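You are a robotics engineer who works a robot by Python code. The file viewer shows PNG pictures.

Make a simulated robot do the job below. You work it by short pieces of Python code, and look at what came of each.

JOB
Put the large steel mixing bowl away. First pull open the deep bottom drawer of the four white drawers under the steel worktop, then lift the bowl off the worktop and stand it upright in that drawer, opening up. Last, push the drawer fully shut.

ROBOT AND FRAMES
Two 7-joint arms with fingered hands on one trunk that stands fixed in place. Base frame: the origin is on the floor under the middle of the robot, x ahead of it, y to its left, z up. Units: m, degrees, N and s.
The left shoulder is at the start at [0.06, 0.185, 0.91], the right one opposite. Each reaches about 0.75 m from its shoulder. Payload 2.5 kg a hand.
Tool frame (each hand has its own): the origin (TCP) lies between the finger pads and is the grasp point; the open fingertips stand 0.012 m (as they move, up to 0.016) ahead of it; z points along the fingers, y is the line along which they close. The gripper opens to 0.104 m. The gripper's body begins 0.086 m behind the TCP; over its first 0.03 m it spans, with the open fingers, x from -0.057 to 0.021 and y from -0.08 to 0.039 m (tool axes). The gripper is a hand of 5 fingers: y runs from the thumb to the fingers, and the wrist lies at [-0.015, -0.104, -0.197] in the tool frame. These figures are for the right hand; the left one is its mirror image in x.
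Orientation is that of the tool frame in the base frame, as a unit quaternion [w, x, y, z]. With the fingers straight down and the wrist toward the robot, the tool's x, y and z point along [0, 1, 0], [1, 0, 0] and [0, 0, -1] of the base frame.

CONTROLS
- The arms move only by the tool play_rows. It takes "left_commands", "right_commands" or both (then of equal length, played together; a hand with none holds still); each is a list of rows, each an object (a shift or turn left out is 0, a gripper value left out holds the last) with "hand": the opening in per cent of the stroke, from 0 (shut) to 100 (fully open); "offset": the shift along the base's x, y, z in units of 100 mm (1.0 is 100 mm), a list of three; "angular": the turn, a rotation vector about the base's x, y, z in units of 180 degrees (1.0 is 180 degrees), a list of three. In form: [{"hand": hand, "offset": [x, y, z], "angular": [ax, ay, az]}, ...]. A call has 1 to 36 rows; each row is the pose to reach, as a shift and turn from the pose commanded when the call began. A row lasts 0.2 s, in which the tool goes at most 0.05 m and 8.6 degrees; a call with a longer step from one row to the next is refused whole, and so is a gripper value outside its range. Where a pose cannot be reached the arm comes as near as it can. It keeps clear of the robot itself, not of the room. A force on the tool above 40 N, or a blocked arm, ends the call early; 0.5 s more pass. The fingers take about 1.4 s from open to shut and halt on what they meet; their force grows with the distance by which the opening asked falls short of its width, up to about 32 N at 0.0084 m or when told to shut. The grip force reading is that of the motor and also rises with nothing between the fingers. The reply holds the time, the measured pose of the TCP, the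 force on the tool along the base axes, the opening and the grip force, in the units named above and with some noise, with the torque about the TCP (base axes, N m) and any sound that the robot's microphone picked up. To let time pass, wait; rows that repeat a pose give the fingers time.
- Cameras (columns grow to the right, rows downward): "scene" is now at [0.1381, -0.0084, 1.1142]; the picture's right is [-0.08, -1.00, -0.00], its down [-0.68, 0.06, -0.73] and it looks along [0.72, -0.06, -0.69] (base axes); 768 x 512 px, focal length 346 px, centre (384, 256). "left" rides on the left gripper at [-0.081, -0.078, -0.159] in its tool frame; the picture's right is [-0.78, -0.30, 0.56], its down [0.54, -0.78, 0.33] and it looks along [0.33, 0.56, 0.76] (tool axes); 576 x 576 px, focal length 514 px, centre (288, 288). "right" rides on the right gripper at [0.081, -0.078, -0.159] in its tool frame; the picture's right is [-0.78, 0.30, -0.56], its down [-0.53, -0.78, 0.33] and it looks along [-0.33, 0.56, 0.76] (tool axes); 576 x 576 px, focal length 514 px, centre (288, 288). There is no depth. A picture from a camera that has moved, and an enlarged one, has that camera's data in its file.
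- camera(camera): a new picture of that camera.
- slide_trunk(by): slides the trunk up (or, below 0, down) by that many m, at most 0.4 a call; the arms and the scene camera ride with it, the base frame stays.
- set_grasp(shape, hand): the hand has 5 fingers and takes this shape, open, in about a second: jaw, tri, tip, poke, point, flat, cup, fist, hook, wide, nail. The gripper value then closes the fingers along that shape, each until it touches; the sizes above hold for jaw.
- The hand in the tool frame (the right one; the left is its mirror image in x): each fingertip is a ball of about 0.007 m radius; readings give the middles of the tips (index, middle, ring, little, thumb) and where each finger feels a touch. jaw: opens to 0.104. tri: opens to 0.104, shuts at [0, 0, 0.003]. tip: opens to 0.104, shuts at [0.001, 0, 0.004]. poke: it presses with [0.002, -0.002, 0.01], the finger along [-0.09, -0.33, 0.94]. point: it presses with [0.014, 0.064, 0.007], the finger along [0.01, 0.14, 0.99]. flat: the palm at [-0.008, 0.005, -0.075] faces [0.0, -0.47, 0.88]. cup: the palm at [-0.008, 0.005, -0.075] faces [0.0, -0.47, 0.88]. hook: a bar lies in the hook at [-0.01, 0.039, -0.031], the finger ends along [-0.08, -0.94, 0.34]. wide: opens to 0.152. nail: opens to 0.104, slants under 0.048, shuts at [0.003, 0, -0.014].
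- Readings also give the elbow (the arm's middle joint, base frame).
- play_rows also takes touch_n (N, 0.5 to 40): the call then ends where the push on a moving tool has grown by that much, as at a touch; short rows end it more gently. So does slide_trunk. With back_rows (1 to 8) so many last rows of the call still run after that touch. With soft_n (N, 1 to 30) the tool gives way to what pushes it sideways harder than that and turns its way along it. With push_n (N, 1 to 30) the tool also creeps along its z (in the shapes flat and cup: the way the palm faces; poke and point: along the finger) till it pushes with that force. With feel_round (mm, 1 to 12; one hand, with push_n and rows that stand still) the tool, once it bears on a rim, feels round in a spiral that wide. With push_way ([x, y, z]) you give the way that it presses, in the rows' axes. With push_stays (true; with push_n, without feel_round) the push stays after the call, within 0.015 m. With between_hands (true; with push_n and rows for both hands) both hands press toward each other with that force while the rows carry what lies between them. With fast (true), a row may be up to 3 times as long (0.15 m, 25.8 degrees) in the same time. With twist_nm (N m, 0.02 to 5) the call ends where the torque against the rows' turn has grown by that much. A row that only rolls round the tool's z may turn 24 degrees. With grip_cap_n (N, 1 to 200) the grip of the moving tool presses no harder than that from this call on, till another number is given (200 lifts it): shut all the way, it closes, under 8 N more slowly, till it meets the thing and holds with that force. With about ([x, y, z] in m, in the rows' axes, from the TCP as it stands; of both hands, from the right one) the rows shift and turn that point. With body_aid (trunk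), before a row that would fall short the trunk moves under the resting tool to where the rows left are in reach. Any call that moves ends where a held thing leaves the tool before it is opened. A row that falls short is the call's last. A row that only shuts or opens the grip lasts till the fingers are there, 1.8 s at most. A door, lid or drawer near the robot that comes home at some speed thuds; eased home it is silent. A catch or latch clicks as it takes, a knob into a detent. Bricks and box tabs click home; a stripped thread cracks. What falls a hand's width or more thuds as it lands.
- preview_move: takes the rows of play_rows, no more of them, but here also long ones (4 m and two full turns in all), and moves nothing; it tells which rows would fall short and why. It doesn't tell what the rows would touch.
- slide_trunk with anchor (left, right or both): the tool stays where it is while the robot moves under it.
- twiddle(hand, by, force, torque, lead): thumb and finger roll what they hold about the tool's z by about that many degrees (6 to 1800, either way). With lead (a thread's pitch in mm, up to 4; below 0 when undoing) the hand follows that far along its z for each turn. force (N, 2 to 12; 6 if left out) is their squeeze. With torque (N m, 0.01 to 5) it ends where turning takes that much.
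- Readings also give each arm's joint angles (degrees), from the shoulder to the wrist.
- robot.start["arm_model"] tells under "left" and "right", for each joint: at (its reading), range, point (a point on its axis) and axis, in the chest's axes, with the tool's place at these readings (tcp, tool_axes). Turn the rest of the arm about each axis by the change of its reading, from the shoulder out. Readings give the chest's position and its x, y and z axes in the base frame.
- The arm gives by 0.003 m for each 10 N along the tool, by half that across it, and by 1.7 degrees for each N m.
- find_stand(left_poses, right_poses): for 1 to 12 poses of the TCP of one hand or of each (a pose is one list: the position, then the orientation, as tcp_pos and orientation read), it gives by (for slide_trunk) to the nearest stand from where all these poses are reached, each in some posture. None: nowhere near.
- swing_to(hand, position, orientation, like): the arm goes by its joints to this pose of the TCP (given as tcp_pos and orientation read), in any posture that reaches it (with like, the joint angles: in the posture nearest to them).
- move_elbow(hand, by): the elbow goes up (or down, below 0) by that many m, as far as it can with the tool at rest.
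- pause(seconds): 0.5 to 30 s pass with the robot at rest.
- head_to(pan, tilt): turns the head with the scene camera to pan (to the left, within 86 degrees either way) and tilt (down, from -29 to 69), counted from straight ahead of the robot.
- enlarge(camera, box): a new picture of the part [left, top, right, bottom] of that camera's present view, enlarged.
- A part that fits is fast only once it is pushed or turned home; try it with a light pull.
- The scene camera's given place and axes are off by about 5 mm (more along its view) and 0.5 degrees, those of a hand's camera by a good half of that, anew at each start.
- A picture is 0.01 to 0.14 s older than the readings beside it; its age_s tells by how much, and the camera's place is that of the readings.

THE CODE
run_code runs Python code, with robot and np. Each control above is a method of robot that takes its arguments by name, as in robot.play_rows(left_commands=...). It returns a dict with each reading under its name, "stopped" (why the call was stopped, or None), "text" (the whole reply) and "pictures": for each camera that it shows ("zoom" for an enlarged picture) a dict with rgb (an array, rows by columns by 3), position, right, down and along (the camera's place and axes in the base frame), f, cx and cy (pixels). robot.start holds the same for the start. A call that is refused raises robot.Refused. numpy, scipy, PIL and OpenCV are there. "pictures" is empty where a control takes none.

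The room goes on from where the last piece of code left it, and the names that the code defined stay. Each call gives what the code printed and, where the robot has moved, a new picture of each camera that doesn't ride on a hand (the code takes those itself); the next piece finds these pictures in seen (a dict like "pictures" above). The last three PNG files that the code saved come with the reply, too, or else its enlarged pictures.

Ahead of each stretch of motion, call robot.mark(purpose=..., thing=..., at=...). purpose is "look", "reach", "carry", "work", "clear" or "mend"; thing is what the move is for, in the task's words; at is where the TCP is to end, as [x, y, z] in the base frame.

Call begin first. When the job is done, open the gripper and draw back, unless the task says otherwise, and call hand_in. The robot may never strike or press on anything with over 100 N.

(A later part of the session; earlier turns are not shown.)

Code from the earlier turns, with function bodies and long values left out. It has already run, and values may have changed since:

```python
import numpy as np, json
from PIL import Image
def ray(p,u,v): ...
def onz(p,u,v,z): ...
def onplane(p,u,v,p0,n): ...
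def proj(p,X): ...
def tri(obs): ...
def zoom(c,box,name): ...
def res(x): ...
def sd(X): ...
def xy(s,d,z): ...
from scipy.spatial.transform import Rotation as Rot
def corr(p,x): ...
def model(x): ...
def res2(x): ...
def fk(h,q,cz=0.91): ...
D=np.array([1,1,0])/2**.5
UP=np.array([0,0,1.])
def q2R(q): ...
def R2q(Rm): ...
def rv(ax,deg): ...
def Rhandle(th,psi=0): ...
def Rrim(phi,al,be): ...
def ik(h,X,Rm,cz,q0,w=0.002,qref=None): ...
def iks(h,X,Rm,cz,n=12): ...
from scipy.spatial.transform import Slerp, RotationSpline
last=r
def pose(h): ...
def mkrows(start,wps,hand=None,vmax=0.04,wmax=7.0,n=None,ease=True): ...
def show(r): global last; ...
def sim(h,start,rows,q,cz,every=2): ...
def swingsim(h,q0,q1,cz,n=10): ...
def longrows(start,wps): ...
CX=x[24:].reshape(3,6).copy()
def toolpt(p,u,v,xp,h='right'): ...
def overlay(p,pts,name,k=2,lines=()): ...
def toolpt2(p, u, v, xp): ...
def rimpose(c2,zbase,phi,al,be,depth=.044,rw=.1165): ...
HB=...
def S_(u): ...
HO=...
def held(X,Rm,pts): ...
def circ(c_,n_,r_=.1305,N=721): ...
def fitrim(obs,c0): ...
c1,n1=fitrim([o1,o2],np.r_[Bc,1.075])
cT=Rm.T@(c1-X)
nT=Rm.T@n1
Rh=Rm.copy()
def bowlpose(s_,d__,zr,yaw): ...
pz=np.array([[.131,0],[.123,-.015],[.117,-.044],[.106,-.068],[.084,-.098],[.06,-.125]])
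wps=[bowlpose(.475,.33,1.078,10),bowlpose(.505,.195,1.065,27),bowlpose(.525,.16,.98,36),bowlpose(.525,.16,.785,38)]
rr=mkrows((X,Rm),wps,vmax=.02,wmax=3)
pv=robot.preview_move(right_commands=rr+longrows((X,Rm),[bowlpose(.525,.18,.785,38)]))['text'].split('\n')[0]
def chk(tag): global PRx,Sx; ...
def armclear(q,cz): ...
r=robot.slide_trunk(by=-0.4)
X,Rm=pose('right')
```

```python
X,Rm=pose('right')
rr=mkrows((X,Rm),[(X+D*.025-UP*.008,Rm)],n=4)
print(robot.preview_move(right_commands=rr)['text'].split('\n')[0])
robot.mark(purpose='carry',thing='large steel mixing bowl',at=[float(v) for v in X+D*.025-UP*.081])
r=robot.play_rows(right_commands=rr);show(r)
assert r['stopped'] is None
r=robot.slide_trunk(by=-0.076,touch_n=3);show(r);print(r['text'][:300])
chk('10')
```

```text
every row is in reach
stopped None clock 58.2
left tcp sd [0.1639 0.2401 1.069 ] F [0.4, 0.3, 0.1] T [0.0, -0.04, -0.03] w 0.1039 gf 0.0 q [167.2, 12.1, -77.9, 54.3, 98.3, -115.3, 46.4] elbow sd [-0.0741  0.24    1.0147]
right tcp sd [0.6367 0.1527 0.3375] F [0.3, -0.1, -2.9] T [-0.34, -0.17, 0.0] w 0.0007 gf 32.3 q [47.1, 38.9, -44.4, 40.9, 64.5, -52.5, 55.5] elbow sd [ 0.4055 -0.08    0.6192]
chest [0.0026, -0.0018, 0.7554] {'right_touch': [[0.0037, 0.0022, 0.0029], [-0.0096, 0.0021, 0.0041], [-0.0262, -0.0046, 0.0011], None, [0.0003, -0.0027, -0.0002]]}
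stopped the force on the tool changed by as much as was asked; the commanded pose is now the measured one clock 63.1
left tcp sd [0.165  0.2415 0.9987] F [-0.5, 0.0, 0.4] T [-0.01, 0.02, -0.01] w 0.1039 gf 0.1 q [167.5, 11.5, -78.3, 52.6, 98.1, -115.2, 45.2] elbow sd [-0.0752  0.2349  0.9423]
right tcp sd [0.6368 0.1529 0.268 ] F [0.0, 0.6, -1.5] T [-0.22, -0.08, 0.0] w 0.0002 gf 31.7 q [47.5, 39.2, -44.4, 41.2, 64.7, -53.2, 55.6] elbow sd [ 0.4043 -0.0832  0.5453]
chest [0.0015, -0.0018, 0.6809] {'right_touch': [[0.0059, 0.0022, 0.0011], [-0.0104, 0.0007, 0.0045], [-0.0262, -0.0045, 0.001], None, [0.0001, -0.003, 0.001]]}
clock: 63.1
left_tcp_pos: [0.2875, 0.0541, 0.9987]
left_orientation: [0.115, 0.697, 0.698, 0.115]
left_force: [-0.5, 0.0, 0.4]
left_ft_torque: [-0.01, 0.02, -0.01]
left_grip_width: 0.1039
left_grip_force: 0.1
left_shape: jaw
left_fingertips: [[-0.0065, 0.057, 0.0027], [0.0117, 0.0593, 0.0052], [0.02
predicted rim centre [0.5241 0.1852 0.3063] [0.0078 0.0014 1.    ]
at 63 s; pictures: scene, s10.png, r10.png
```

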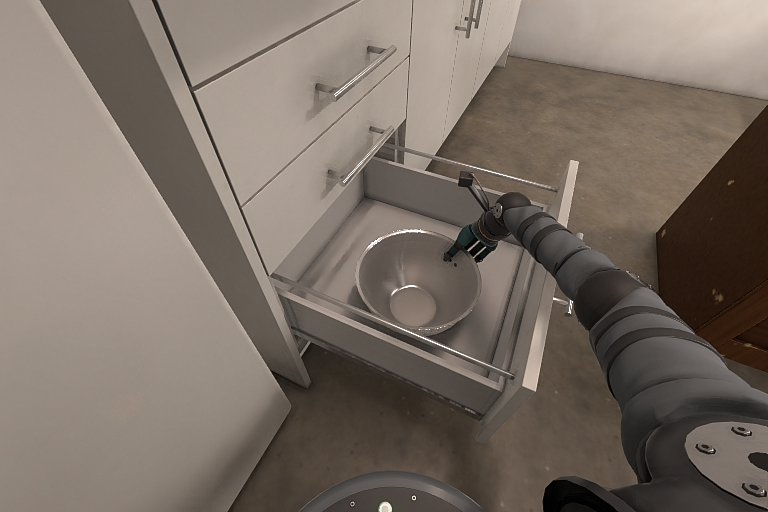

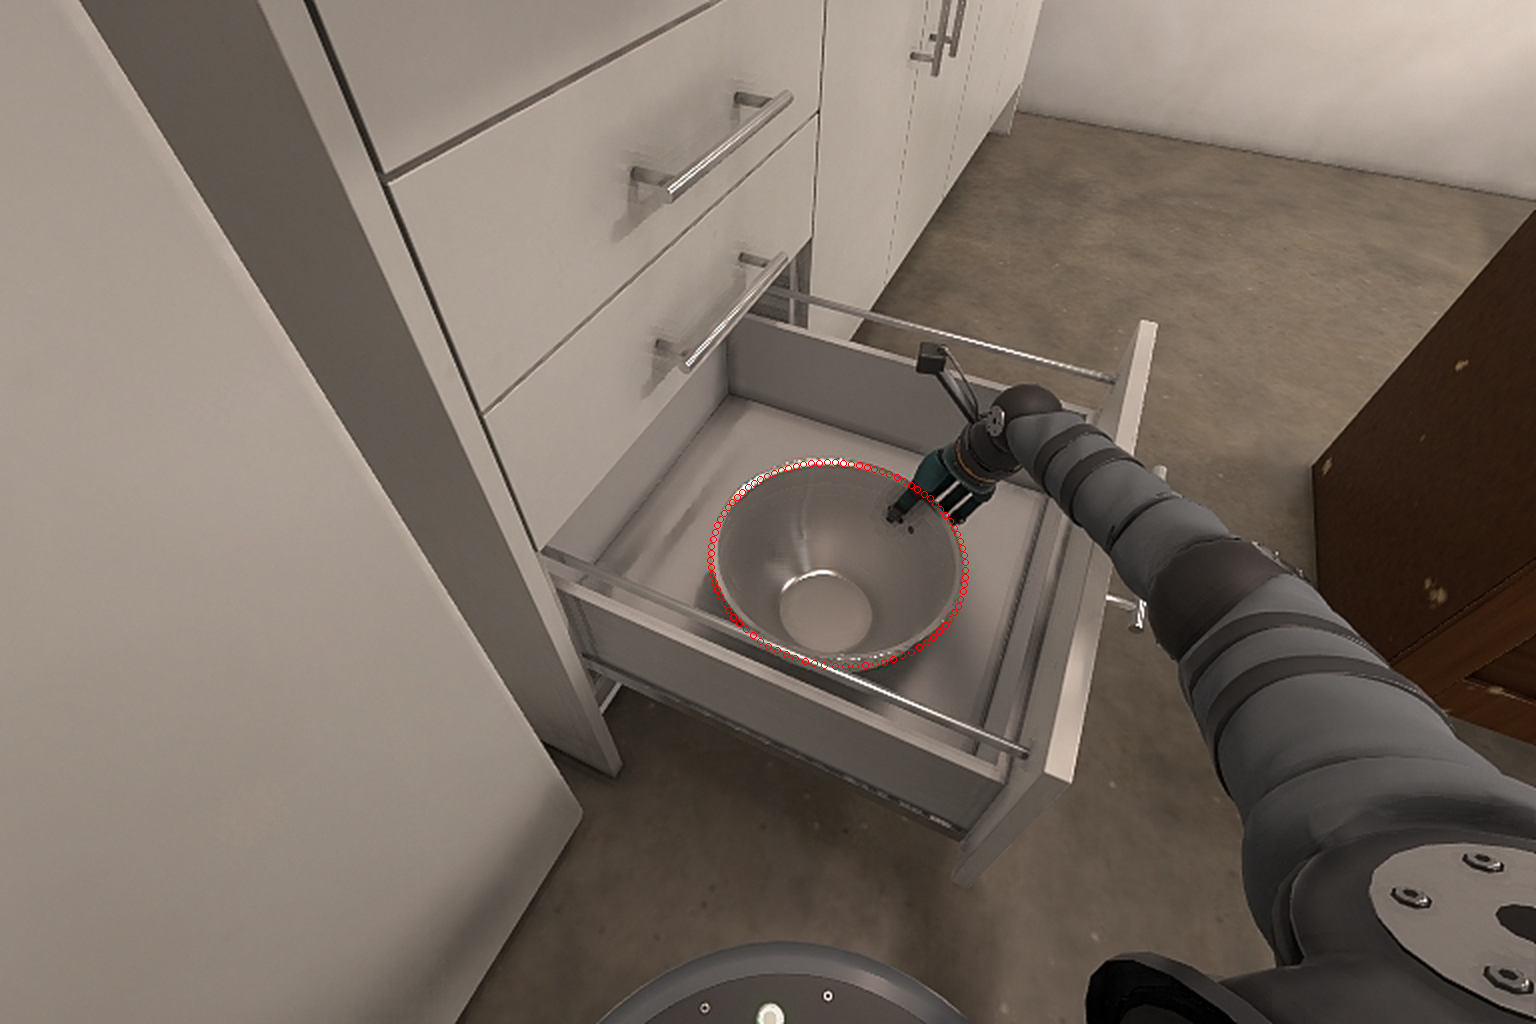

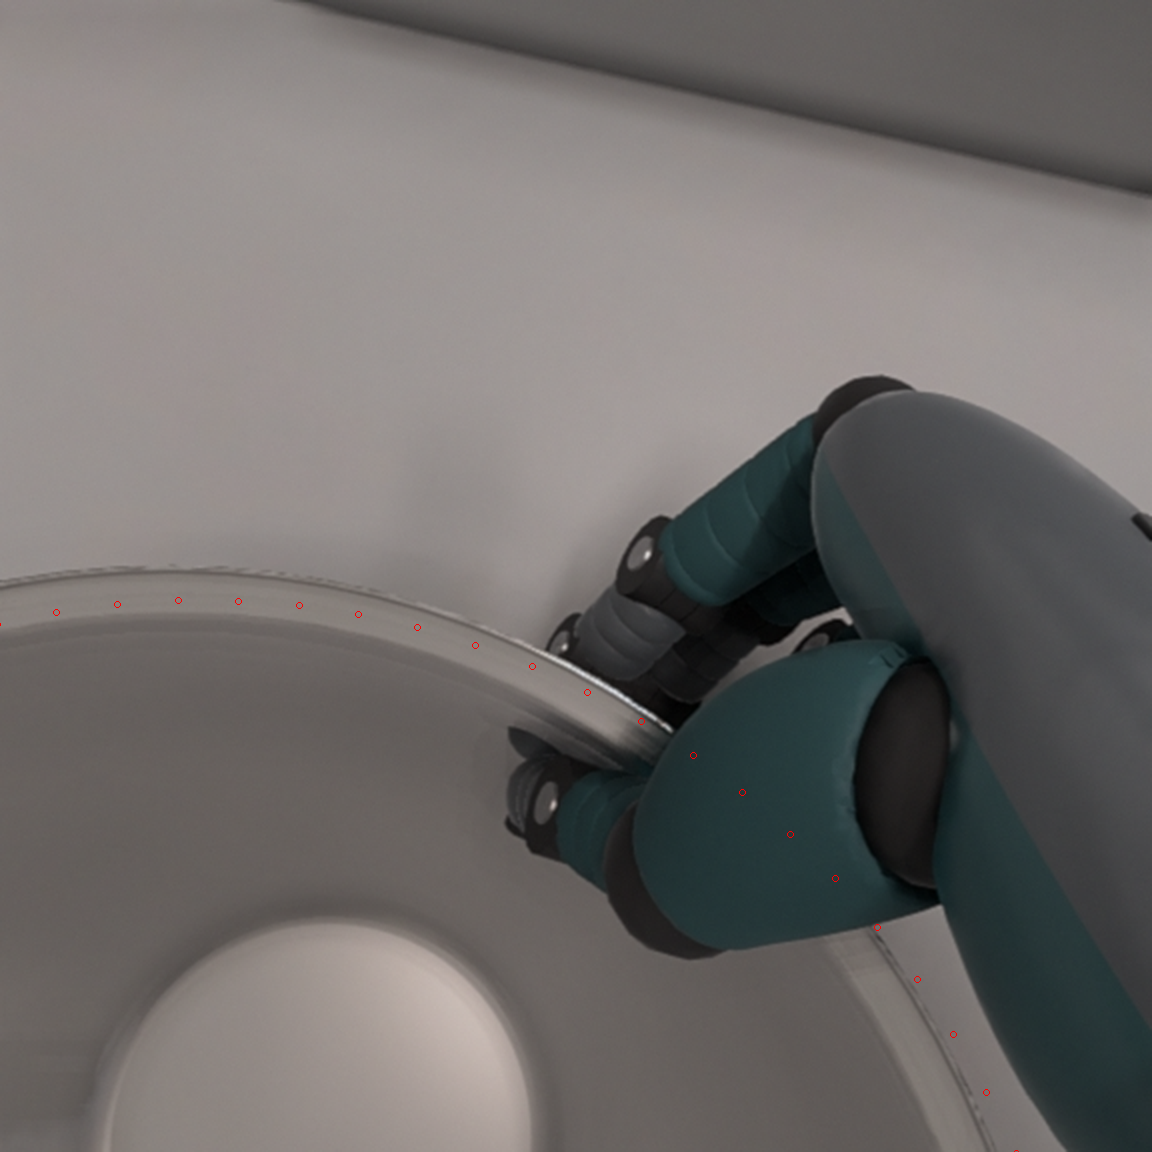

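```python
X,Rm=pose('right');cB=X+Rm@cT;o=(X-cB)*[1,1,0];o/=np.linalg.norm(o)
RP=Rhandle(50,12);slr=Slerp([0,1],Rot.from_matrix([Rm,RP]));print(np.degrees(Rot.from_matrix(RP@Rm.T).magnitude()))
up1=X+UP*.07+o*.012
P1=xy(.42,-.09,.375)
HH=np.vstack([HO,HB,[[0,.02,.011],[-.05,.035,-.005]]])
def drawerclear(Xi,Ri):
    H=np.array([sd(Xi+Ri@p) for p in HH])
    def box(lo,hi): return np.min(np.linalg.norm(np.maximum(np.maximum(np.array(lo)-H,H-np.array(hi)),0),axis=1))
    return round(box([.32,-.0444,.16],[.87,-.026,.44]),3),round(box([.497,-.087,.382],[.697,-.044,.394]),3)
for k,w in {'A':[(xy(.62,.10,.46),S_(.12)),(xy(.55,-.03,.51),S_(.5)),(xy(.45,-.105,.45),S_(.9)),(P1,RP)],
            'B':[(xy(.62,.10,.46),S_(.2)),(xy(.54,-.03,.51),S_(.65)),(xy(.44,-.105,.45),S_(1)),(P1,RP)]}.items():
    rr=[{'hand':45}]+mkrows((X,Rm),[(up1,Rm)]+w,hand=45,vmax=.035,wmax=7)
    print(k,len(rr),robot.preview_move(right_commands=[dict({'offset':[0,0,0]},**q_) for q_ in rr]+longrows((X,Rm),[(xy(.42,.345,.375),RP)]))['text'].split('\n')[0])
    q=sim('right',(X,Rm),rr[1:]+longrows((X,Rm),[(xy(.42,d__,.375),RP) for d__ in(0,.1,.2,.3,.345)]),last['right_joint angles'],.681,every=2)
    print([drawerclear(X+np.array(q_['offset'])/10,Rot.from_rotvec(np.array(q_['angular'])*np.pi).as_matrix()@Rm) for q_ in rr[1:]])
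```

```text
113.40103868218304
A 24 every row is in reach
0 0.0 [ 49.  39. -44.  41.  65. -55.  55.] el [ 0.4094 -0.0792  0.5487] wr [0.6146 0.0577 0.481 ]
2 0.0 [ 52.  45. -44.  50.  65. -63.  60.] el [ 0.4197 -0.0987  0.569 ] wr [0.6226 0.0543 0.54  ]
4 0.0 [ 50.  57. -41.  71.  67. -68.  64.] el [ 0.4213 -0.1508  0.5918] wr [0.6026 0.0289 0.6079]
6 0.0 [ 46.  70. -38.  86.  72. -67.  64.] el [ 0.4108 -0.2031  0.6196] wr [ 0.5749 -0.0097  0.6527]
8 0.0 [ 37.  89. -40. 100.  83. -48.  55.] el [ 0.3808 -0.2624  0.6759] wr [ 0.5419 -0.0641  0.6643]
10 0.0 [ 42. 107. -57. 108. 103. -27.  32.] el [ 0.3349 -0.2988  0.7356] wr [ 0.5106 -0.1263  0.6666]
12 0.0 [ 67. 116. -82. 113. 123. -23.  -6.] el [ 0.2858 -0.3309  0.724 ] wr [ 0.4825 -0.1816  0.6572]
14 0.0 [  90.  126. -101.  114.  134.  -31.  -37.] el [ 0.2365 -0.3516  0.6772] wr [ 0.4563 -0.2281  0.6343]
16 0.0 [ 105.  136. -111.  112.  139.  -45.  -62.] el [ 0.1913 -0.3528  0.6264] wr [ 0.4321 -0.2704  0.6002]
18 0.0 [ 114.  144. -117.  108.  140.  -58.  -83.] el [ 0.1629 -0.3418  0.5868] wr [ 0.4136 -0.2991  0.559 ]
20 0.0 [ 118.  147. -126.  103.  143.  -64. -104.] el [ 0.1549 -0.3342  0.5695] wr [ 0.4    -0.3033  0.5034]
22 0.0 [ 121.  147. -135.   98.  144.  -66. -116.] el [ 0.1592 -0.3274  0.5552] wr [ 0.3938 -0.296   0.4581]
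24 5.36 [ 142.  147. -147.  120.  107.  -49.  -76.] el [ 0.1982 -0.2848  0.4968] wr [ 0.4083 -0.1393  0.5055]
26 21.9 [ 154.  147. -147.  130.   93.  -55.  -52.] el [ 0.2277 -0.2553  0.4753] wr [ 0.4061 -0.0972  0.5681]
27 25.93 [ 156.  147. -147.  131.   92.  -55.  -50.] el [ 0.2317 -0.2513  0.4732] wr [ 0.4041 -0.0931  0.5764]
[(np.float64(0.07), np.float64(0.099)), (np.float64(0.069), np.float64(0.09)), (np.float64(0.067), np.float64(0.085)), (np.float64(0.062), np.float64(0.088)), (np.float64(0.059), np.float64(0.097)), (np.float64(0.063), np.float64(0.1)), (np.float64(0.064), np.float64(0.096)), (np.float64(0.052), np.float64(0.091)), (np.float64(0.035), np.float64(0.082)), (np.float64(0.03), np.float64(0.078)), (np.float64(0.036), np.float64(0.081)), (np.float64(0.047), np.float64(0.084)), (np.float64(0.058), np.float64(0.085)), (np.float64(0.059), np.float64(0.085)), (np.float64(0.06), np.float64(0.085)), (np.float64(0.057), np.float64(0.084)), (np.float64(0.052), np.float64(0.08)), (np.float64(0.048), np.float64(0.077)), (np.float64(0.044), np.float64(0.075)), (np.float64(0.038), np.float64(0.069)), (np.float64(0.017), np.float64(0.054)), (np.float64(0.012), np.float64(0.035)), (np.float64(0.008), np.float64(0.029))]
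B 25 every row is in reach
0 0.0 [ 49.  39. -44.  41.  65. -55.  55.] el [ 0.4093 -0.0791  0.5486] wr [0.6145 0.0577 0.4806]
2 0.0 [ 52.  45. -44.  50.  65. -63.  60.] el [ 0.4194 -0.0974  0.5683] wr [0.6228 0.0546 0.5377]
4 0.0 [ 48.  58. -41.  72.  66. -65.  61.] el [ 0.4194 -0.1549  0.5897] wr [0.5989 0.027  0.6008]
6 0.0 [ 43.  71. -38.  89.  72. -60.  59.] el [ 0.407  -0.2112  0.6208] wr [ 0.5686 -0.0143  0.6433]
8 0.0 [ 35.  88. -40. 100.  82. -43.  50.] el [ 0.3825 -0.2601  0.6707] wr [ 0.5408 -0.0601  0.6512]
10 0.0 [ 37. 103. -53. 107. 100. -22.  28.] el [ 0.3482 -0.2902  0.7261] wr [ 0.5155 -0.1114  0.6523]
12 0.0 [ 65. 111. -81. 111. 127. -19. -14.] el [ 0.3057 -0.3218  0.7178] wr [ 0.4928 -0.1628  0.6464]
14 0.0 [  90.  120. -100.  112.  139.  -29.  -45.] el [ 0.2605 -0.3447  0.6787] wr [ 0.4724 -0.2089  0.633 ]
16 0.0 [ 104.  132. -110.  111.  144.  -43.  -68.] el [ 0.2128 -0.3522  0.6352] wr [ 0.4476 -0.2547  0.6071]
18 0.0 [ 112.  141. -115.  108.  145.  -58.  -88.] el [ 0.1751 -0.3461  0.5987] wr [ 0.4238 -0.294   0.5699]
20 0.0 [ 118.  146. -121.  103.  144.  -69. -104.] el [ 0.1602 -0.3357  0.5723] wr [ 0.4108 -0.3108  0.5278]
22 0.0 [ 120.  147. -132.   99.  144.  -66. -114.] el [ 0.1578 -0.3296  0.5597] wr [ 0.396  -0.2999  0.4714]
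24 0.0 [ 127.  144. -146.  110.  138.  -47. -110.] el [ 0.1793 -0.319   0.5399] wr [ 0.3937 -0.206   0.4581]
26 13.24 [ 150.  147. -147.  126.   97.  -53.  -61.] el [ 0.2163 -0.2667  0.4823] wr [ 0.4097 -0.1111  0.5438]
28 25.93 [ 156.  147. -147.  131.   92.  -55.  -50.] el [ 0.2317 -0.2513  0.4732] wr [ 0.4041 -0.0931  0.5764]
[(np.float64(0.07), np.float64(0.099)), (np.float64(0.069), np.float64(0.09)), (np.float64(0.067), np.float64(0.085)), (np.float64(0.064), np.float64(0.089)), (np.float64(0.061), np.float64(0.099)), (np.float64(0.067), np.float64(0.106)), (np.float64(0.07), np.float64(0.1)), (np.float64(0.054), np.float64(0.09)), (np.float64(0.038), np.float64(0.081)), (np.float64(0.027), np.float64(0.076)), (np.float64(0.027), np.float64(0.074)), (np.float64(0.032), np.float64(0.077)), (np.float64(0.04), np.float64(0.081)), (np.float64(0.051), np.float64(0.084)), (np.float64(0.054), np.float64(0.085)), (np.float64(0.055), np.float64(0.085)), (np.float64(0.059), np.float64(0.084)), (np.float64(0.054), np.float64(0.08)), (np.float64(0.049), np.float64(0.078)), (np.float64(0.045), np.float64(0.075)), (np.float64(0.038), np.float64(0.066)), (np.float64(0.019), np.float64(0.054)), (np.float64(0.012), np.float64(0.037)), (np.float64(0.008), np.float64(0.029))]
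at 63 s; pictures: scene
```

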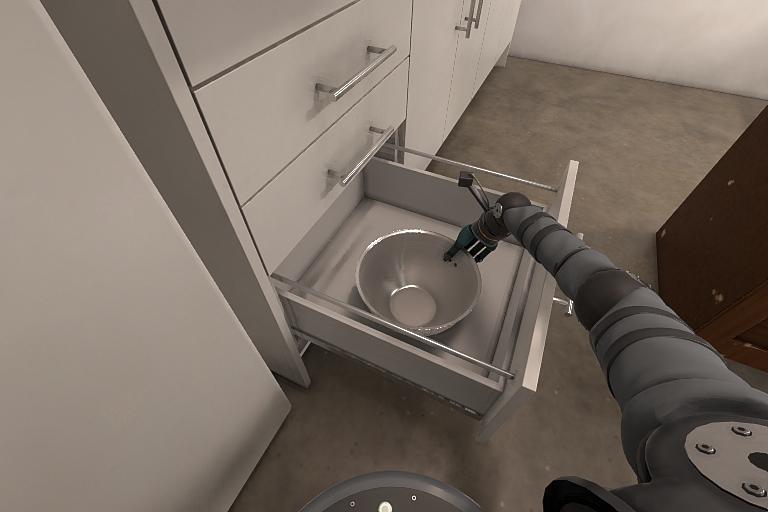

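```python
robot.mark(purpose='clear',thing='large steel mixing bowl',at=[float(v) for v in up1])
r=robot.play_rows(right_commands=[{'hand':45}]);show(r);print(r['right_fingertips'],r.get('right_mean force'))
chk('11')
```

```text
stopped None clock 64.9
left tcp sd [0.165  0.2413 0.9985] F [-0.2, -0.3, 1.1] T [0.0, -0.02, 0.02] w 0.1039 gf 0.1 q [167.5, 11.4, -78.3, 52.6, 98.1, -115.2, 45.2] elbow sd [-0.0752  0.2349  0.9423]
right tcp sd [0.6368 0.1533 0.2681] F [0.7, 0.5, -1.0] T [-0.01, -0.02, -0.03] w 0.045 gf 0.1 q [47.1, 39.4, -44.3, 41.9, 64.5, -52.8, 56.0] elbow sd [ 0.4076 -0.0825  0.5423]
chest [0.0014, -0.0018, 0.6809] {}
[[0.0054, 0.0301, 0.004], [-0.0122, 0.0288, 0.0042], [-0.0276, 0.0308, -0.0004], [-0.0416, 0.0329, -0.0117], [0.0003, -0.0313, 0.0026]] [-0.1, 0.09, -0.08]
predicted rim centre [0.5239 0.1855 0.3057] [0.0007 0.0037 1.    ]
at 65 s; pictures: scene, s11.png, r11.png
```

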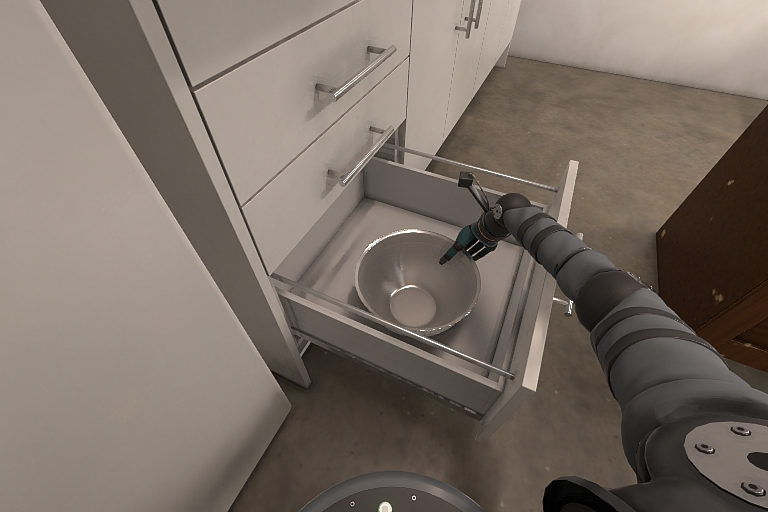

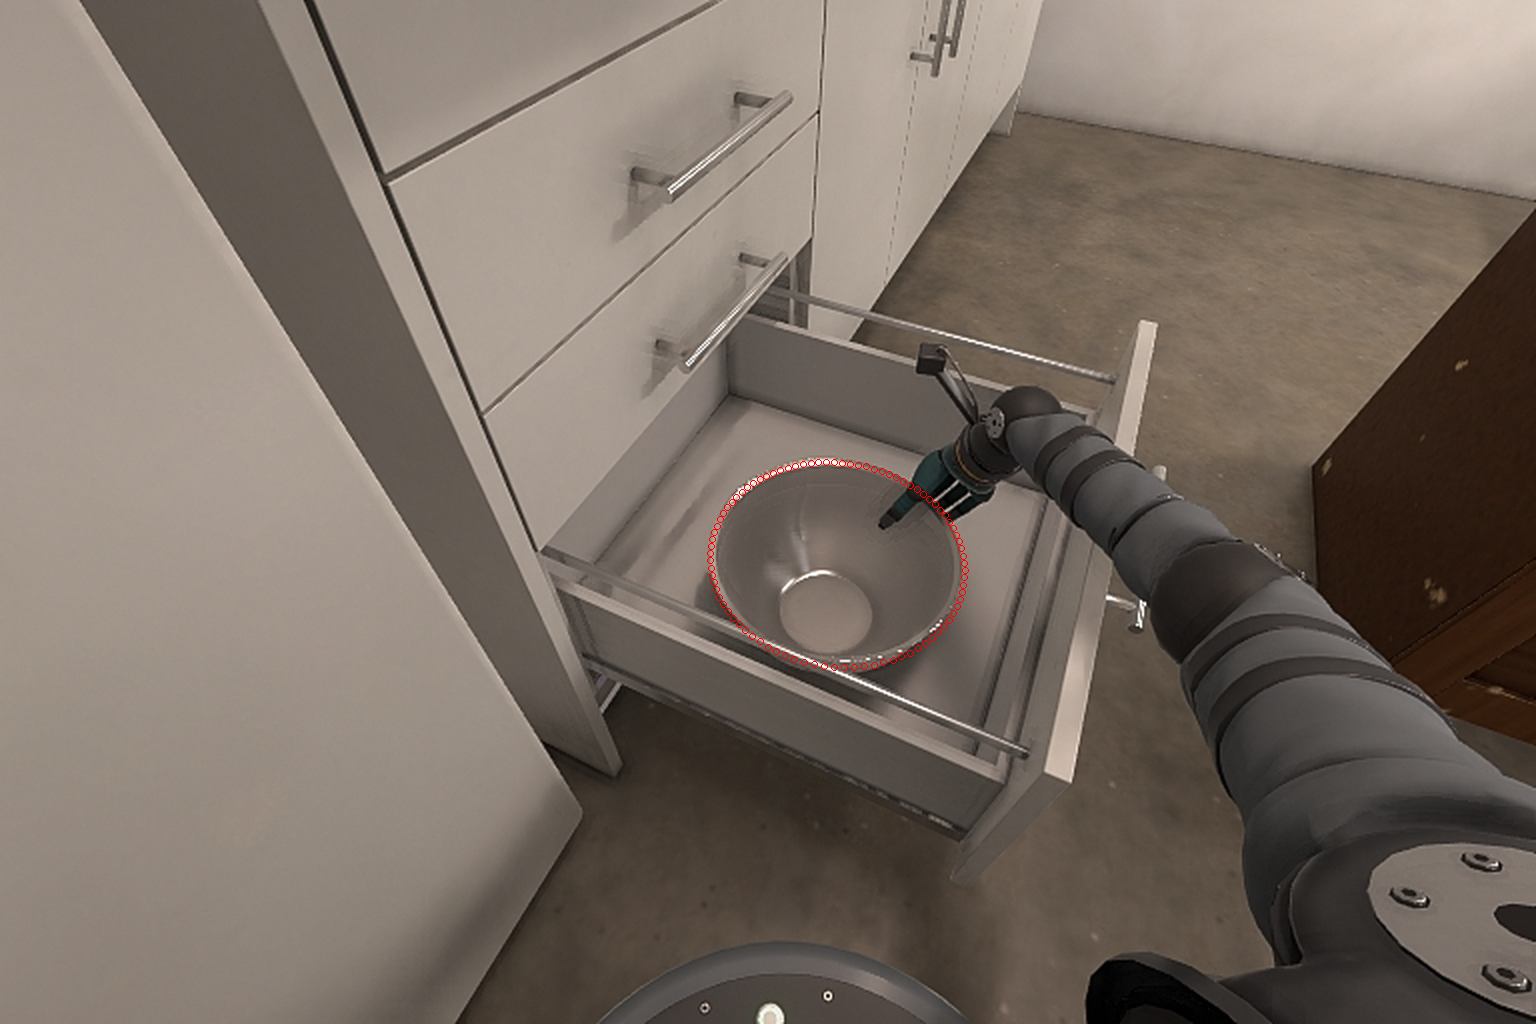

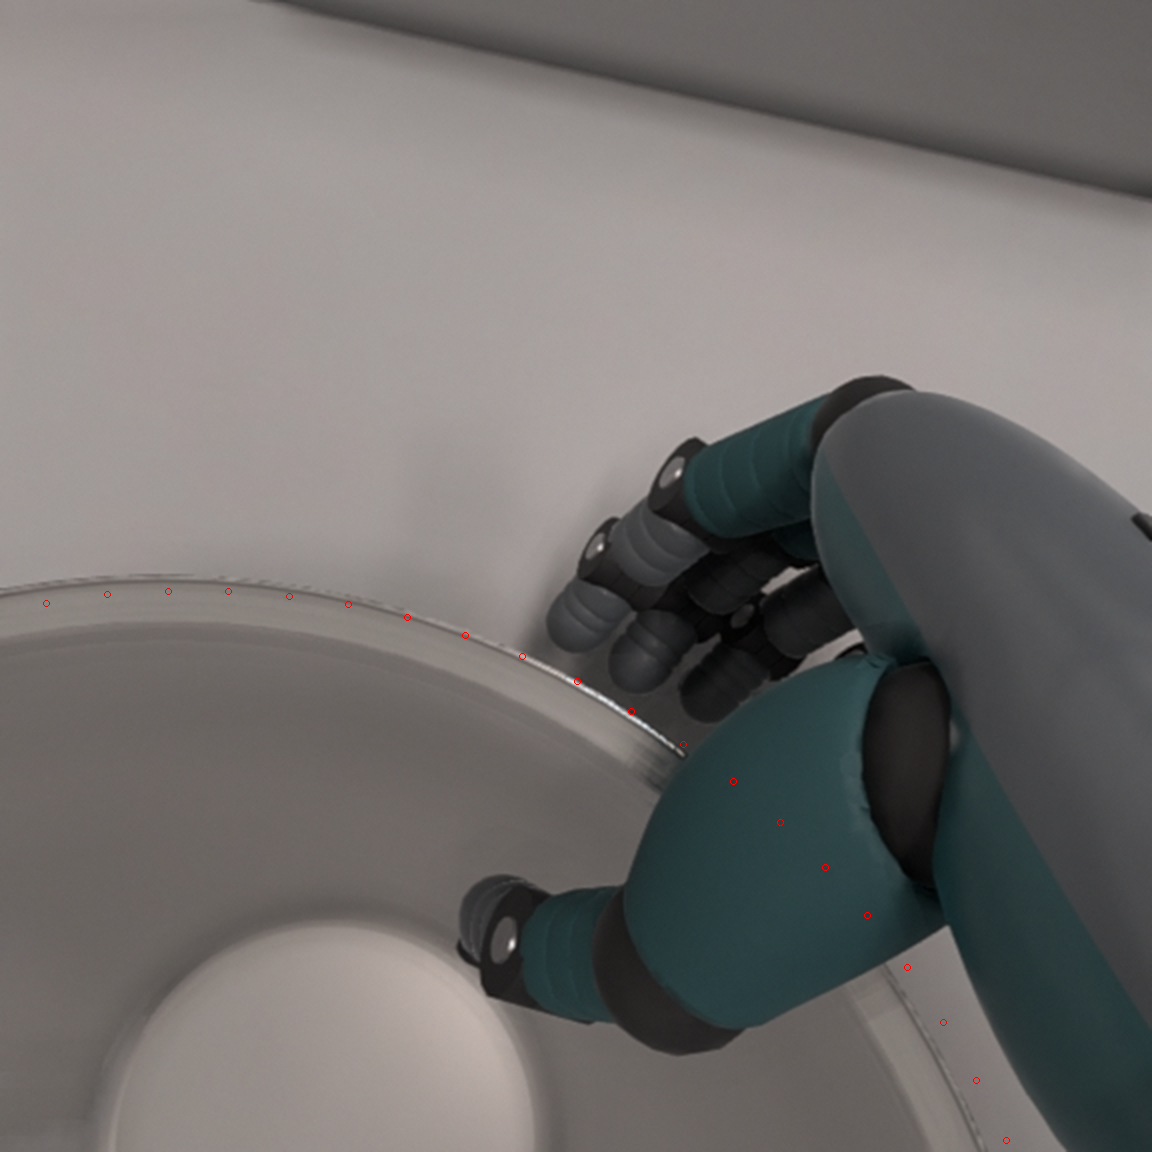

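```python
X,Rm=pose('right');up1=X+UP*.065+o*.012;up2=xy(.635,.125,.42)
robot.mark(purpose='clear',thing='large steel mixing bowl',at=[float(v) for v in up2])
r=robot.play_rows(right_commands=mkrows((X,Rm),[(up1,Rm),(up2,Rm)],vmax=.03));show(r)
X,Rm=pose('right');slr=Slerp([0,1],Rot.from_matrix([Rm,RP]));P1=xy(.42,-.09,.375)
C_={}
for k,w in {'A':[(xy(.60,.05,.495),S_(.2)),(xy(.55,-.03,.51),S_(.5)),(xy(.45,-.11,.45),S_(.9)),(P1,RP)],
            'B':[(xy(.58,.05,.495),S_(.3)),(xy(.52,-.03,.51),S_(.6)),(xy(.44,-.11,.45),S_(.95)),(P1,RP)],
            'C':[(xy(.60,.05,.50),S_(.35)),(xy(.55,-.04,.505),S_(.7)),(xy(.45,-.11,.44),S_(1)),(P1,RP)]}.items():
    rr=mkrows((X,Rm),w,hand=(45,8),vmax=.035,wmax=7);C_[k]=rr
    print(k,len(rr),robot.preview_move(right_commands=rr+longrows((X,Rm),[(xy(.42,d__,.375),RP) for d__ in(.1,.25,.35)]))['text'].split('\n')[0])
    print([float(drawerclear(X+np.array(q_['offset'])/10,Rot.from_rotvec(np.array(q_['angular'])*np.pi).as_matrix()@Rm)[0]) for q_ in rr])
```

```text
stopped None clock 66.9
left tcp sd [0.1651 0.2413 0.9985] F [-0.6, -0.6, -0.9] T [0.03, 0.06, -0.01] w 0.1039 gf 0.1 q [167.4, 11.5, -78.3, 52.7, 98.1, -115.2, 45.2] elbow sd [-0.0756  0.2357  0.9439]
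right tcp sd [0.6363 0.1239 0.4212] F [0.0, 0.7, 0.2] T [0.0, 0.01, 0.0] w 0.0449 gf 0.2 q [51.4, 56.6, -39.1, 70.5, 66.5, -74.7, 68.4] elbow sd [ 0.4222 -0.1477  0.592 ]
chest [0.0012, -0.0019, 0.6809] {}
A 19 right hand would fall short: row 20, 21, 22 (row 20: joint 2, 3 at its end (1 is at the shoulder); short by 0.087 m and 0.0 degrees; another posture of the arm reaches the last pose; with body_aid the robot looks for a place from which the rows are in reach)
[0.053, 0.057, 0.046, 0.04, 0.035, 0.037, 0.042, 0.05, 0.058, 0.058, 0.06, 0.057, 0.053, 0.051, 0.048, 0.04, 0.02, 0.013, 0.008]
B 20 right hand would fall short: row 21, 22, 23 (row 21: joint 2, 3 at its end (1 is at the shoulder); short by 0.087 m and 0.0 degrees; another posture of the arm reaches the last pose; with body_aid the robot looks for a place from which the rows are in reach)
[0.055, 0.056, 0.06, 0.052, 0.041, 0.033, 0.032, 0.034, 0.04, 0.05, 0.056, 0.056, 0.06, 0.055, 0.051, 0.049, 0.041, 0.021, 0.013, 0.008]
C 21 right hand would fall short: row 22, 23, 24 (row 22: joint 2, 3 at its end (1 is at the shoulder); short by 0.087 m and 0.0 degrees; another posture of the arm reaches the last pose; with body_aid the robot looks for a place from which the rows are in reach)
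[0.056, 0.058, 0.065, 0.06, 0.05, 0.042, 0.035, 0.032, 0.032, 0.035, 0.044, 0.049, 0.051, 0.055, 0.053, 0.047, 0.045, 0.036, 0.023, 0.014, 0.008]
at 67 s; pictures: scene
```

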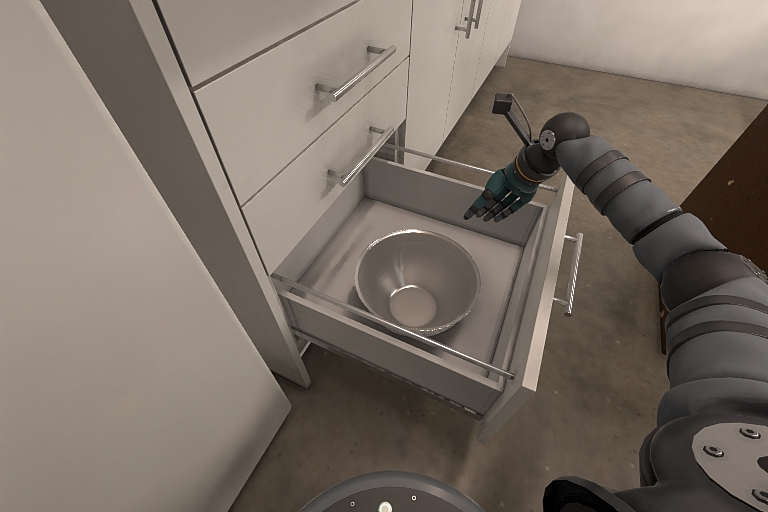

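```python
def mk(w): return mkrows((X,Rm),w,hand=(45,8),vmax=.035,wmax=7)
V={'D':[(xy(.62,.11,.44),S_(.55)),(xy(.58,.03,.485),S_(.9)),(xy(.52,-.05,.485),RP),(xy(.44,-.11,.43),RP),(P1,RP)],
   'E':[(xy(.66,.08,.47),S_(.5)),(xy(.65,-.03,.49),S_(.9)),(xy(.55,-.13,.44),RP),(xy(.45,-.12,.39),RP),(P1,RP)],
   'F':[(xy(.58,.13,.42),S_(.6)),(xy(.52,.06,.475),S_(1)),(xy(.47,-.04,.485),RP),(xy(.43,-.105,.43),RP),(P1,RP)],
   'G':[(xy(.63,.13,.41),S_(.75)),(xy(.60,.05,.475),S_(1)),(xy(.53,-.04,.485),RP),(xy(.44,-.11,.43),RP),(P1,RP)],
   'H':[(xy(.68,.07,.48),S_(.4)),(xy(.68,-.04,.49),S_(.8)),(xy(.62,-.14,.43),RP),(xy(.48,-.13,.38),RP),(P1,RP)]}
for k,w in V.items():
    rr=mk(w);C_[k]=rr
    print(k,len(rr),robot.preview_move(right_commands=rr+longrows((X,Rm),[(xy(.42,d__,.375),RP) for d__ in(.1,.25,.35)]))['text'].split('\n')[0][:120])
    print([min(map(float,drawerclear(X+np.array(q_['offset'])/10,Rot.from_rotvec(np.array(q_['angular'])*np.pi).as_matrix()@Rm))) for q_ in rr])
    q=sim('right',(X,Rm),rr,last['right_joint angles'],.681,every=4)
```

```text
D 25 every row is in reach
[0.056, 0.06, 0.065, 0.07, 0.075, 0.072, 0.069, 0.067, 0.066, 0.066, 0.068, 0.063, 0.052, 0.039, 0.029, 0.024, 0.019, 0.019, 0.038, 0.042, 0.038, 0.035, 0.025, 0.015, 0.008]
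0 0.0 [ 50.  57. -39.  71.  66. -73.  67.] el [ 0.422  -0.1501  0.5933] wr [0.6054 0.0262 0.6201]
4 0.0 [ 39.  66. -37.  84.  67. -53.  53.] el [ 0.4076 -0.1953  0.5974] wr [ 0.574  -0.0012  0.6037]
8 0.0 [ 27.  76. -36.  91.  77. -29.  29.] el [ 0.3921 -0.2356  0.6195] wr [ 0.5533 -0.0402  0.5837]
12 0.0 [-14.  73.  10.  94. 115. -26. -35.] el [ 0.3566 -0.2714  0.6021] wr [ 0.5455 -0.1006  0.5792]
16 0.0 [-27.  52.  43.  95. 122. -58. -71.] el [ 0.2895 -0.2855  0.5365] wr [ 0.527  -0.1984  0.5743]
20 0.0 [-42.  32.  64. 100. 128. -80. -88.] el [ 0.1857 -0.3001  0.513 ] wr [ 0.4398 -0.3033  0.5414]
24 0.0 [ -41.   20.   56.   98.  122.  -81. -101.] el [ 0.1406 -0.2749  0.4878] wr [ 0.3937 -0.296   0.4581]
E 26 every row is in reach
[0.057, 0.062, 0.067, 0.073, 0.078, 0.07, 0.062, 0.054, 0.046, 0.038, 0.027, 0.016, 0.014, 0.019, 0.027, 0.027, 0.041, 0.043, 0.051, 0.056, 0.047, 0.033, 0.03, 0.031, 0.018, 0.008]
0 0.0 [ 51.  57. -39.  70.  66. -73.  66.] el [ 0.4227 -0.1487  0.5943] wr [0.6072 0.0261 0.6227]
4 0.0 [ 44.  65. -36.  78.  71. -57.  47.] el [ 0.4125 -0.1887  0.603 ] wr [ 0.595  -0.0111  0.6269]
8 0.0 [ 28.  75. -28.  82.  92. -37.  11.] el [ 0.3937 -0.2344  0.6222] wr [ 0.5901 -0.0707  0.6164]
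12 0.0 [ -4.  70.  12.  77. 121. -44. -47.] el [ 0.3635 -0.2601  0.5934] wr [ 0.5964 -0.1546  0.5992]
16 0.0 [ -9.  63.  32.  61. 129. -73. -83.] el [ 0.3463 -0.2619  0.5659] wr [ 0.6018 -0.2558  0.5763]
20 0.0 [-32.  45.  57.  72. 128. -87. -98.] el [ 0.2562 -0.2917  0.5228] wr [ 0.508  -0.3357  0.5153]
24 0.0 [ -42.   22.   57.   95.  123.  -82. -101.] el [ 0.1483 -0.2801  0.4917] wr [ 0.401  -0.3061  0.4617]
25 0.0 [ -42.   20.   56.   98.  122.  -81. -101.] el [ 0.1406 -0.2763  0.4892] wr [ 0.3937 -0.296   0.4581]
F 26 every row is in reach
[0.056, 0.061, 0.068, 0.074, 0.074, 0.07, 0.065, 0.061, 0.057, 0.054, 0.051, 0.05, 0.053, 0.061, 0.069, 0.059, 0.052, 0.04, 0.018, 0.016, 0.035, 0.035, 0.034, 0.022, 0.015, 0.008]
0 0.0 [ 50.  57. -39.  71.  66. -73.  67.] el [ 0.4218 -0.1506  0.5931] wr [0.604  0.0268 0.6199]
4 0.0 [ 38.  66. -38.  88.  65. -52.  58.] el [ 0.4056 -0.1988  0.5964] wr [0.5585 0.0062 0.5979]
8 0.0 [ 25.  76. -39.  98.  62. -26.  45.] el [ 0.3904 -0.2371  0.617 ] wr [ 0.5226 -0.0241  0.5664]
12 0.01 [ 36.  86. -64. 103.  46.   4.  44.] el [ 0.3829 -0.2585  0.6589] wr [ 0.5035 -0.0637  0.5452]
16 0.0 [ 34. 101. -71. 106.  38.  34.  32.] el [ 0.3547 -0.2872  0.712 ] wr [ 0.4945 -0.1382  0.5581]
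20 0.0 [ 34. 119. -92. 110.  40.  59.  21.] el [ 0.3011 -0.3075  0.7761] wr [ 0.4385 -0.2555  0.5667]
24 0.0 [  36.  105. -116.   99.   45.   73.    1.] el [ 0.3344 -0.3027  0.7194] wr [ 0.3949 -0.3024  0.4709]
25 0.0 [  36.  102. -117.   98.   47.   72.   -1.] el [ 0.3412 -0.2991  0.7083] wr [ 0.3937 -0.296   0.458 ]
G 27 every row is in reach
[0.055, 0.059, 0.065, 0.071, 0.068, 0.063, 0.058, 0.053, 0.049, 0.045, 0.043, 0.04, 0.039, 0.04, 0.051, 0.055, 0.046, 0.03, 0.013, 0.017, 0.035, 0.04, 0.037, 0.035, 0.025, 0.015, 0.008]
0 0.0 [ 50.  57. -39.  71.  66. -73.  67.] el [ 0.422  -0.1496  0.5929] wr [0.6053 0.0267 0.6191]
4 0.0 [ 39.  63. -38.  82.  66. -52.  52.] el [ 0.4085 -0.1871  0.59  ] wr [0.5768 0.0055 0.5908]
8 0.0 [ 29.  68. -37.  85.  76. -28.  23.] el [ 0.3963 -0.2144  0.5932] wr [ 0.5638 -0.0246  0.5565]
12 0.0 [ 14.  60. -14.  79. 109. -29. -43.] el [ 0.3737 -0.2144  0.5497] wr [ 0.571  -0.054   0.5227]
16 0.0 [ -6.  57.  20.  82. 125. -55. -81.] el [ 0.3398 -0.2488  0.5403] wr [ 0.5741 -0.1476  0.5575]
20 0.0 [-35.  44.  56.  97. 126. -71. -81.] el [ 0.2463 -0.2963  0.5239] wr [ 0.4949 -0.2547  0.5672]
24 0.0 [-44.  24.  61.  99. 126. -82. -96.] el [ 0.1497 -0.2903  0.5025] wr [ 0.4043 -0.3128  0.4952]
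26 0.0 [ -42.   20.   56.   98.  122.  -81. -101.] el [ 0.1406 -0.2764  0.4893] wr [ 0.3937 -0.296   0.4581]
H 25 every row is in reach
[0.057, 0.06, 0.067, 0.074, 0.062, 0.051, 0.04, 0.029, 0.018, 0.014, 0.016, 0.023, 0.031, 0.035, 0.044, 0.047, 0.057, 0.048, 0.037, 0.029, 0.021, 0.024, 0.021, 0.017, 0.008]
0 0.0 [ 51.  57. -39.  70.  67. -73.  66.] el [ 0.423  -0.1486  0.5952] wr [0.6088 0.0247 0.6245]
4 0.0 [ 47.  65. -34.  73.  74. -60.  40.] el [ 0.4153 -0.1861  0.6088] wr [ 0.6131 -0.0278  0.6438]
8 0.0 [ 26.  76. -21.  75. 101. -42.  -3.] el [ 0.3918 -0.238   0.6243] wr [ 0.6101 -0.105   0.6295]
12 0.0 [  3.  69.  14.  63. 124. -57. -58.] el [ 0.3699 -0.251   0.5903] wr [ 0.6213 -0.2052  0.6018]
16 0.0 [   6.   66.   22.   27.  130.  -94. -107.] el [ 0.3709 -0.2438  0.5804] wr [ 0.6035 -0.3366  0.5287]
20 0.0 [ -35.   42.   51.   69.  132.  -85. -107.] el [ 0.2409 -0.2949  0.5197] wr [ 0.4876 -0.3402  0.4699]
24 0.0 [ -47.   24.   52.   98.  128.  -76. -105.] el [ 0.1427 -0.2931  0.5068] wr [ 0.3937 -0.296   0.4581]
at 67 s; pictures: scene
```

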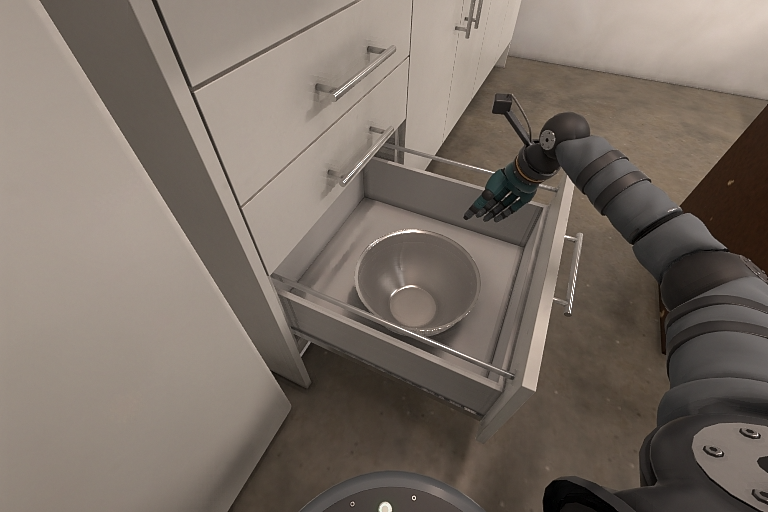

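```python
w=[(xy(.62,.11,.443),S_(.57)),(xy(.585,.03,.49),S_(.92)),(xy(.525,-.05,.492),RP),(xy(.44,-.11,.43),RP),(P1,RP)]
rr=mk(w)
pv=robot.preview_move(right_commands=rr+longrows((X,Rm),[(xy(.42,d__,.375),RP) for d__ in(.1,.25,.35)]))['text'].split('\n')[0];print(len(rr),pv)
assert pv.startswith('every')
robot.mark(purpose='reach',thing='front of the bottom drawer',at=[float(v) for v in P1])
r=robot.play_rows(right_commands=rr);show(r);print(r['right_fingertips'])
PRx=robot.camera(camera='right')['pictures']['right'];Image.fromarray(PRx['rgb']).save('r12.png')
X,Rm=pose('right')
print(robot.preview_move(right_commands=longrows((X,Rm),[(xy(.42,d__,.375),RP) for d__ in(0,.1,.25,.35)]))['text'].split('\n')[0])
q=sim('right',(X,Rm),longrows((X,Rm),[(xy(.42,d__,.375),RP) for d__ in np.arange(-.05,.36,.05)]),last['right_joint angles'],.681,every=1)
```

```text
25 every row is in reach
stopped None clock 72.6
left tcp sd [0.1648 0.2411 0.9986] F [0.0, 0.2, 0.7] T [-0.02, -0.02, -0.02] w 0.1039 gf 0.0 q [167.3, 11.4, -78.4, 52.4, 98.0, -115.1, 45.0] elbow sd [-0.0715  0.2375  0.9432]
right tcp sd [ 0.4188 -0.0904  0.3738] F [0.2, 0.8, 0.8] T [0.01, -0.01, -0.02] w 0.0086 gf 0.0 q [-43.7, 21.3, 54.6, 98.1, 124.2, -79.0, -102.4] elbow sd [ 0.1393 -0.2838  0.4952]
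chest [0.0019, -0.0004, 0.6807] {}
[[0.0059, 0.0111, 0.0034], [-0.0114, 0.0113, 0.0038], [-0.0273, 0.0125, -0.0003], [-0.0427, 0.0141, -0.0123], [0.0005, -0.0122, 0.0026]]
every row is in reach
0 0.0 [-41.  20.  50. 104. 120. -73. -99.] el [ 0.1401 -0.2734  0.4865] wr [ 0.3937 -0.256   0.4581]
1 0.0 [-38.  19.  43. 110. 114. -65. -94.] el [ 0.1446 -0.2614  0.4751] wr [ 0.3937 -0.206   0.4581]
2 0.0 [-34.  19.  35. 114. 107. -58. -88.] el [ 0.1548 -0.2471  0.4628] wr [ 0.3937 -0.156   0.4581]
3 0.0 [-28.  19.  27. 116.  98. -53. -82.] el [ 0.169  -0.2279  0.4493] wr [ 0.3937 -0.106   0.4581]
4 0.0 [-21.  17.  19. 115.  87. -49. -75.] el [ 0.1841 -0.2008  0.4352] wr [ 0.3937 -0.056   0.4581]
5 0.0 [-13.  14.  11. 113.  77. -47. -69.] el [ 0.1968 -0.1654  0.4228] wr [ 0.3937 -0.006   0.4581]
6 0.0 [ -5.  10.   6. 108.  67. -45. -65.] el [ 0.2064 -0.1248  0.415 ] wr [0.3937 0.044  0.4581]
7 0.0 [  3.   5.   1. 102.  60. -44. -63.] el [ 0.2143 -0.0829  0.4137] wr [0.3937 0.094  0.4581]
8 0.0 [ 10.   0.  -2.  93.  54. -41. -63.] el [ 0.222  -0.0416  0.419 ] wr [0.3937 0.144  0.4581]
at 73 s; pictures: scene, r12.png
```

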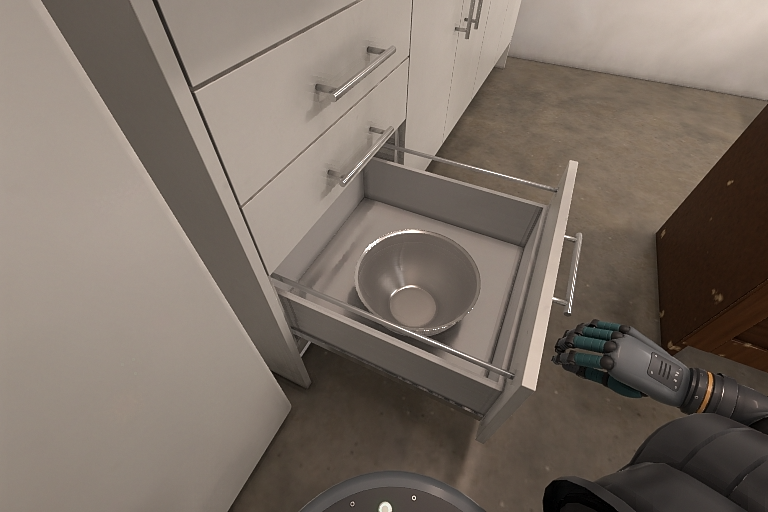

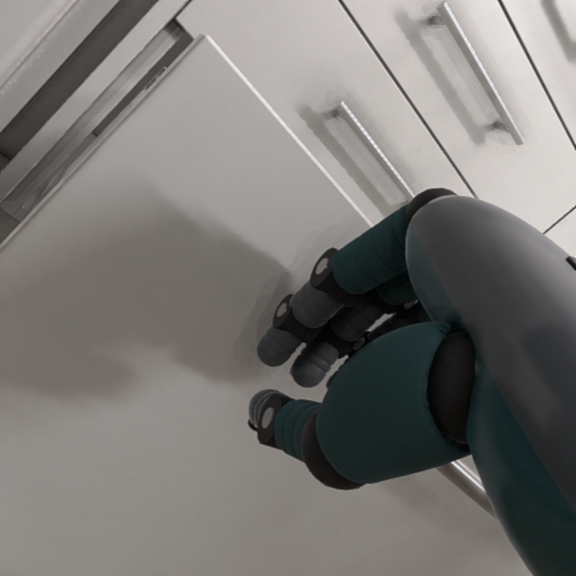

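```python
X,Rm=pose('right')
steps=np.r_[.006,.008,.007,.006,.007,.010,.014,.018,np.full(13,.022),.017,.012,.008,.005];print(steps.sum(),sd(X)[1]+steps.sum())
rr=[{'offset':[float(v) for v in D*c_*10]} for c_ in np.cumsum(steps)]
pv=robot.preview_move(right_commands=rr)['text'].split('\n')[0];print(pv);assert pv.startswith('every')
robot.mark(purpose='work',thing='bottom drawer',at=[float(v) for v in xy(.42,.343,.374)])
r=robot.play_rows(right_commands=rr);show(r)
z=zoom('scene',[220,100,460,360],'n')
```

```text
0.404 0.31356104268624063
every row is in reach
stopped None clock 78.0
left tcp sd [0.1643 0.2412 0.9996] F [-1.1, 0.8, -0.4] T [-0.03, -0.01, 0.0] w 0.1039 gf 0.1 q [167.4, 11.3, -78.3, 52.5, 98.0, -115.2, 45.2] elbow sd [-0.0715  0.2375  0.9432]
right tcp sd [0.4191 0.3129 0.3751] F [-3.0, -3.4, 0.3] T [0.07, -0.07, -0.09] w 0.0088 gf 0.1 q [4.7, 12.4, -7.8, 100.6, 58.2, -35.4, -54.2] elbow sd [ 0.239  -0.097   0.4207]
chest [0.001, -0.0003, 0.6805] {'right_touch': [None, [-0.01, 0.0319, -0.0008], None, None, None]}
n (512, 768, 3) 681.4 470.6 307.2
at 78 s; pictures: scene, n.png
```

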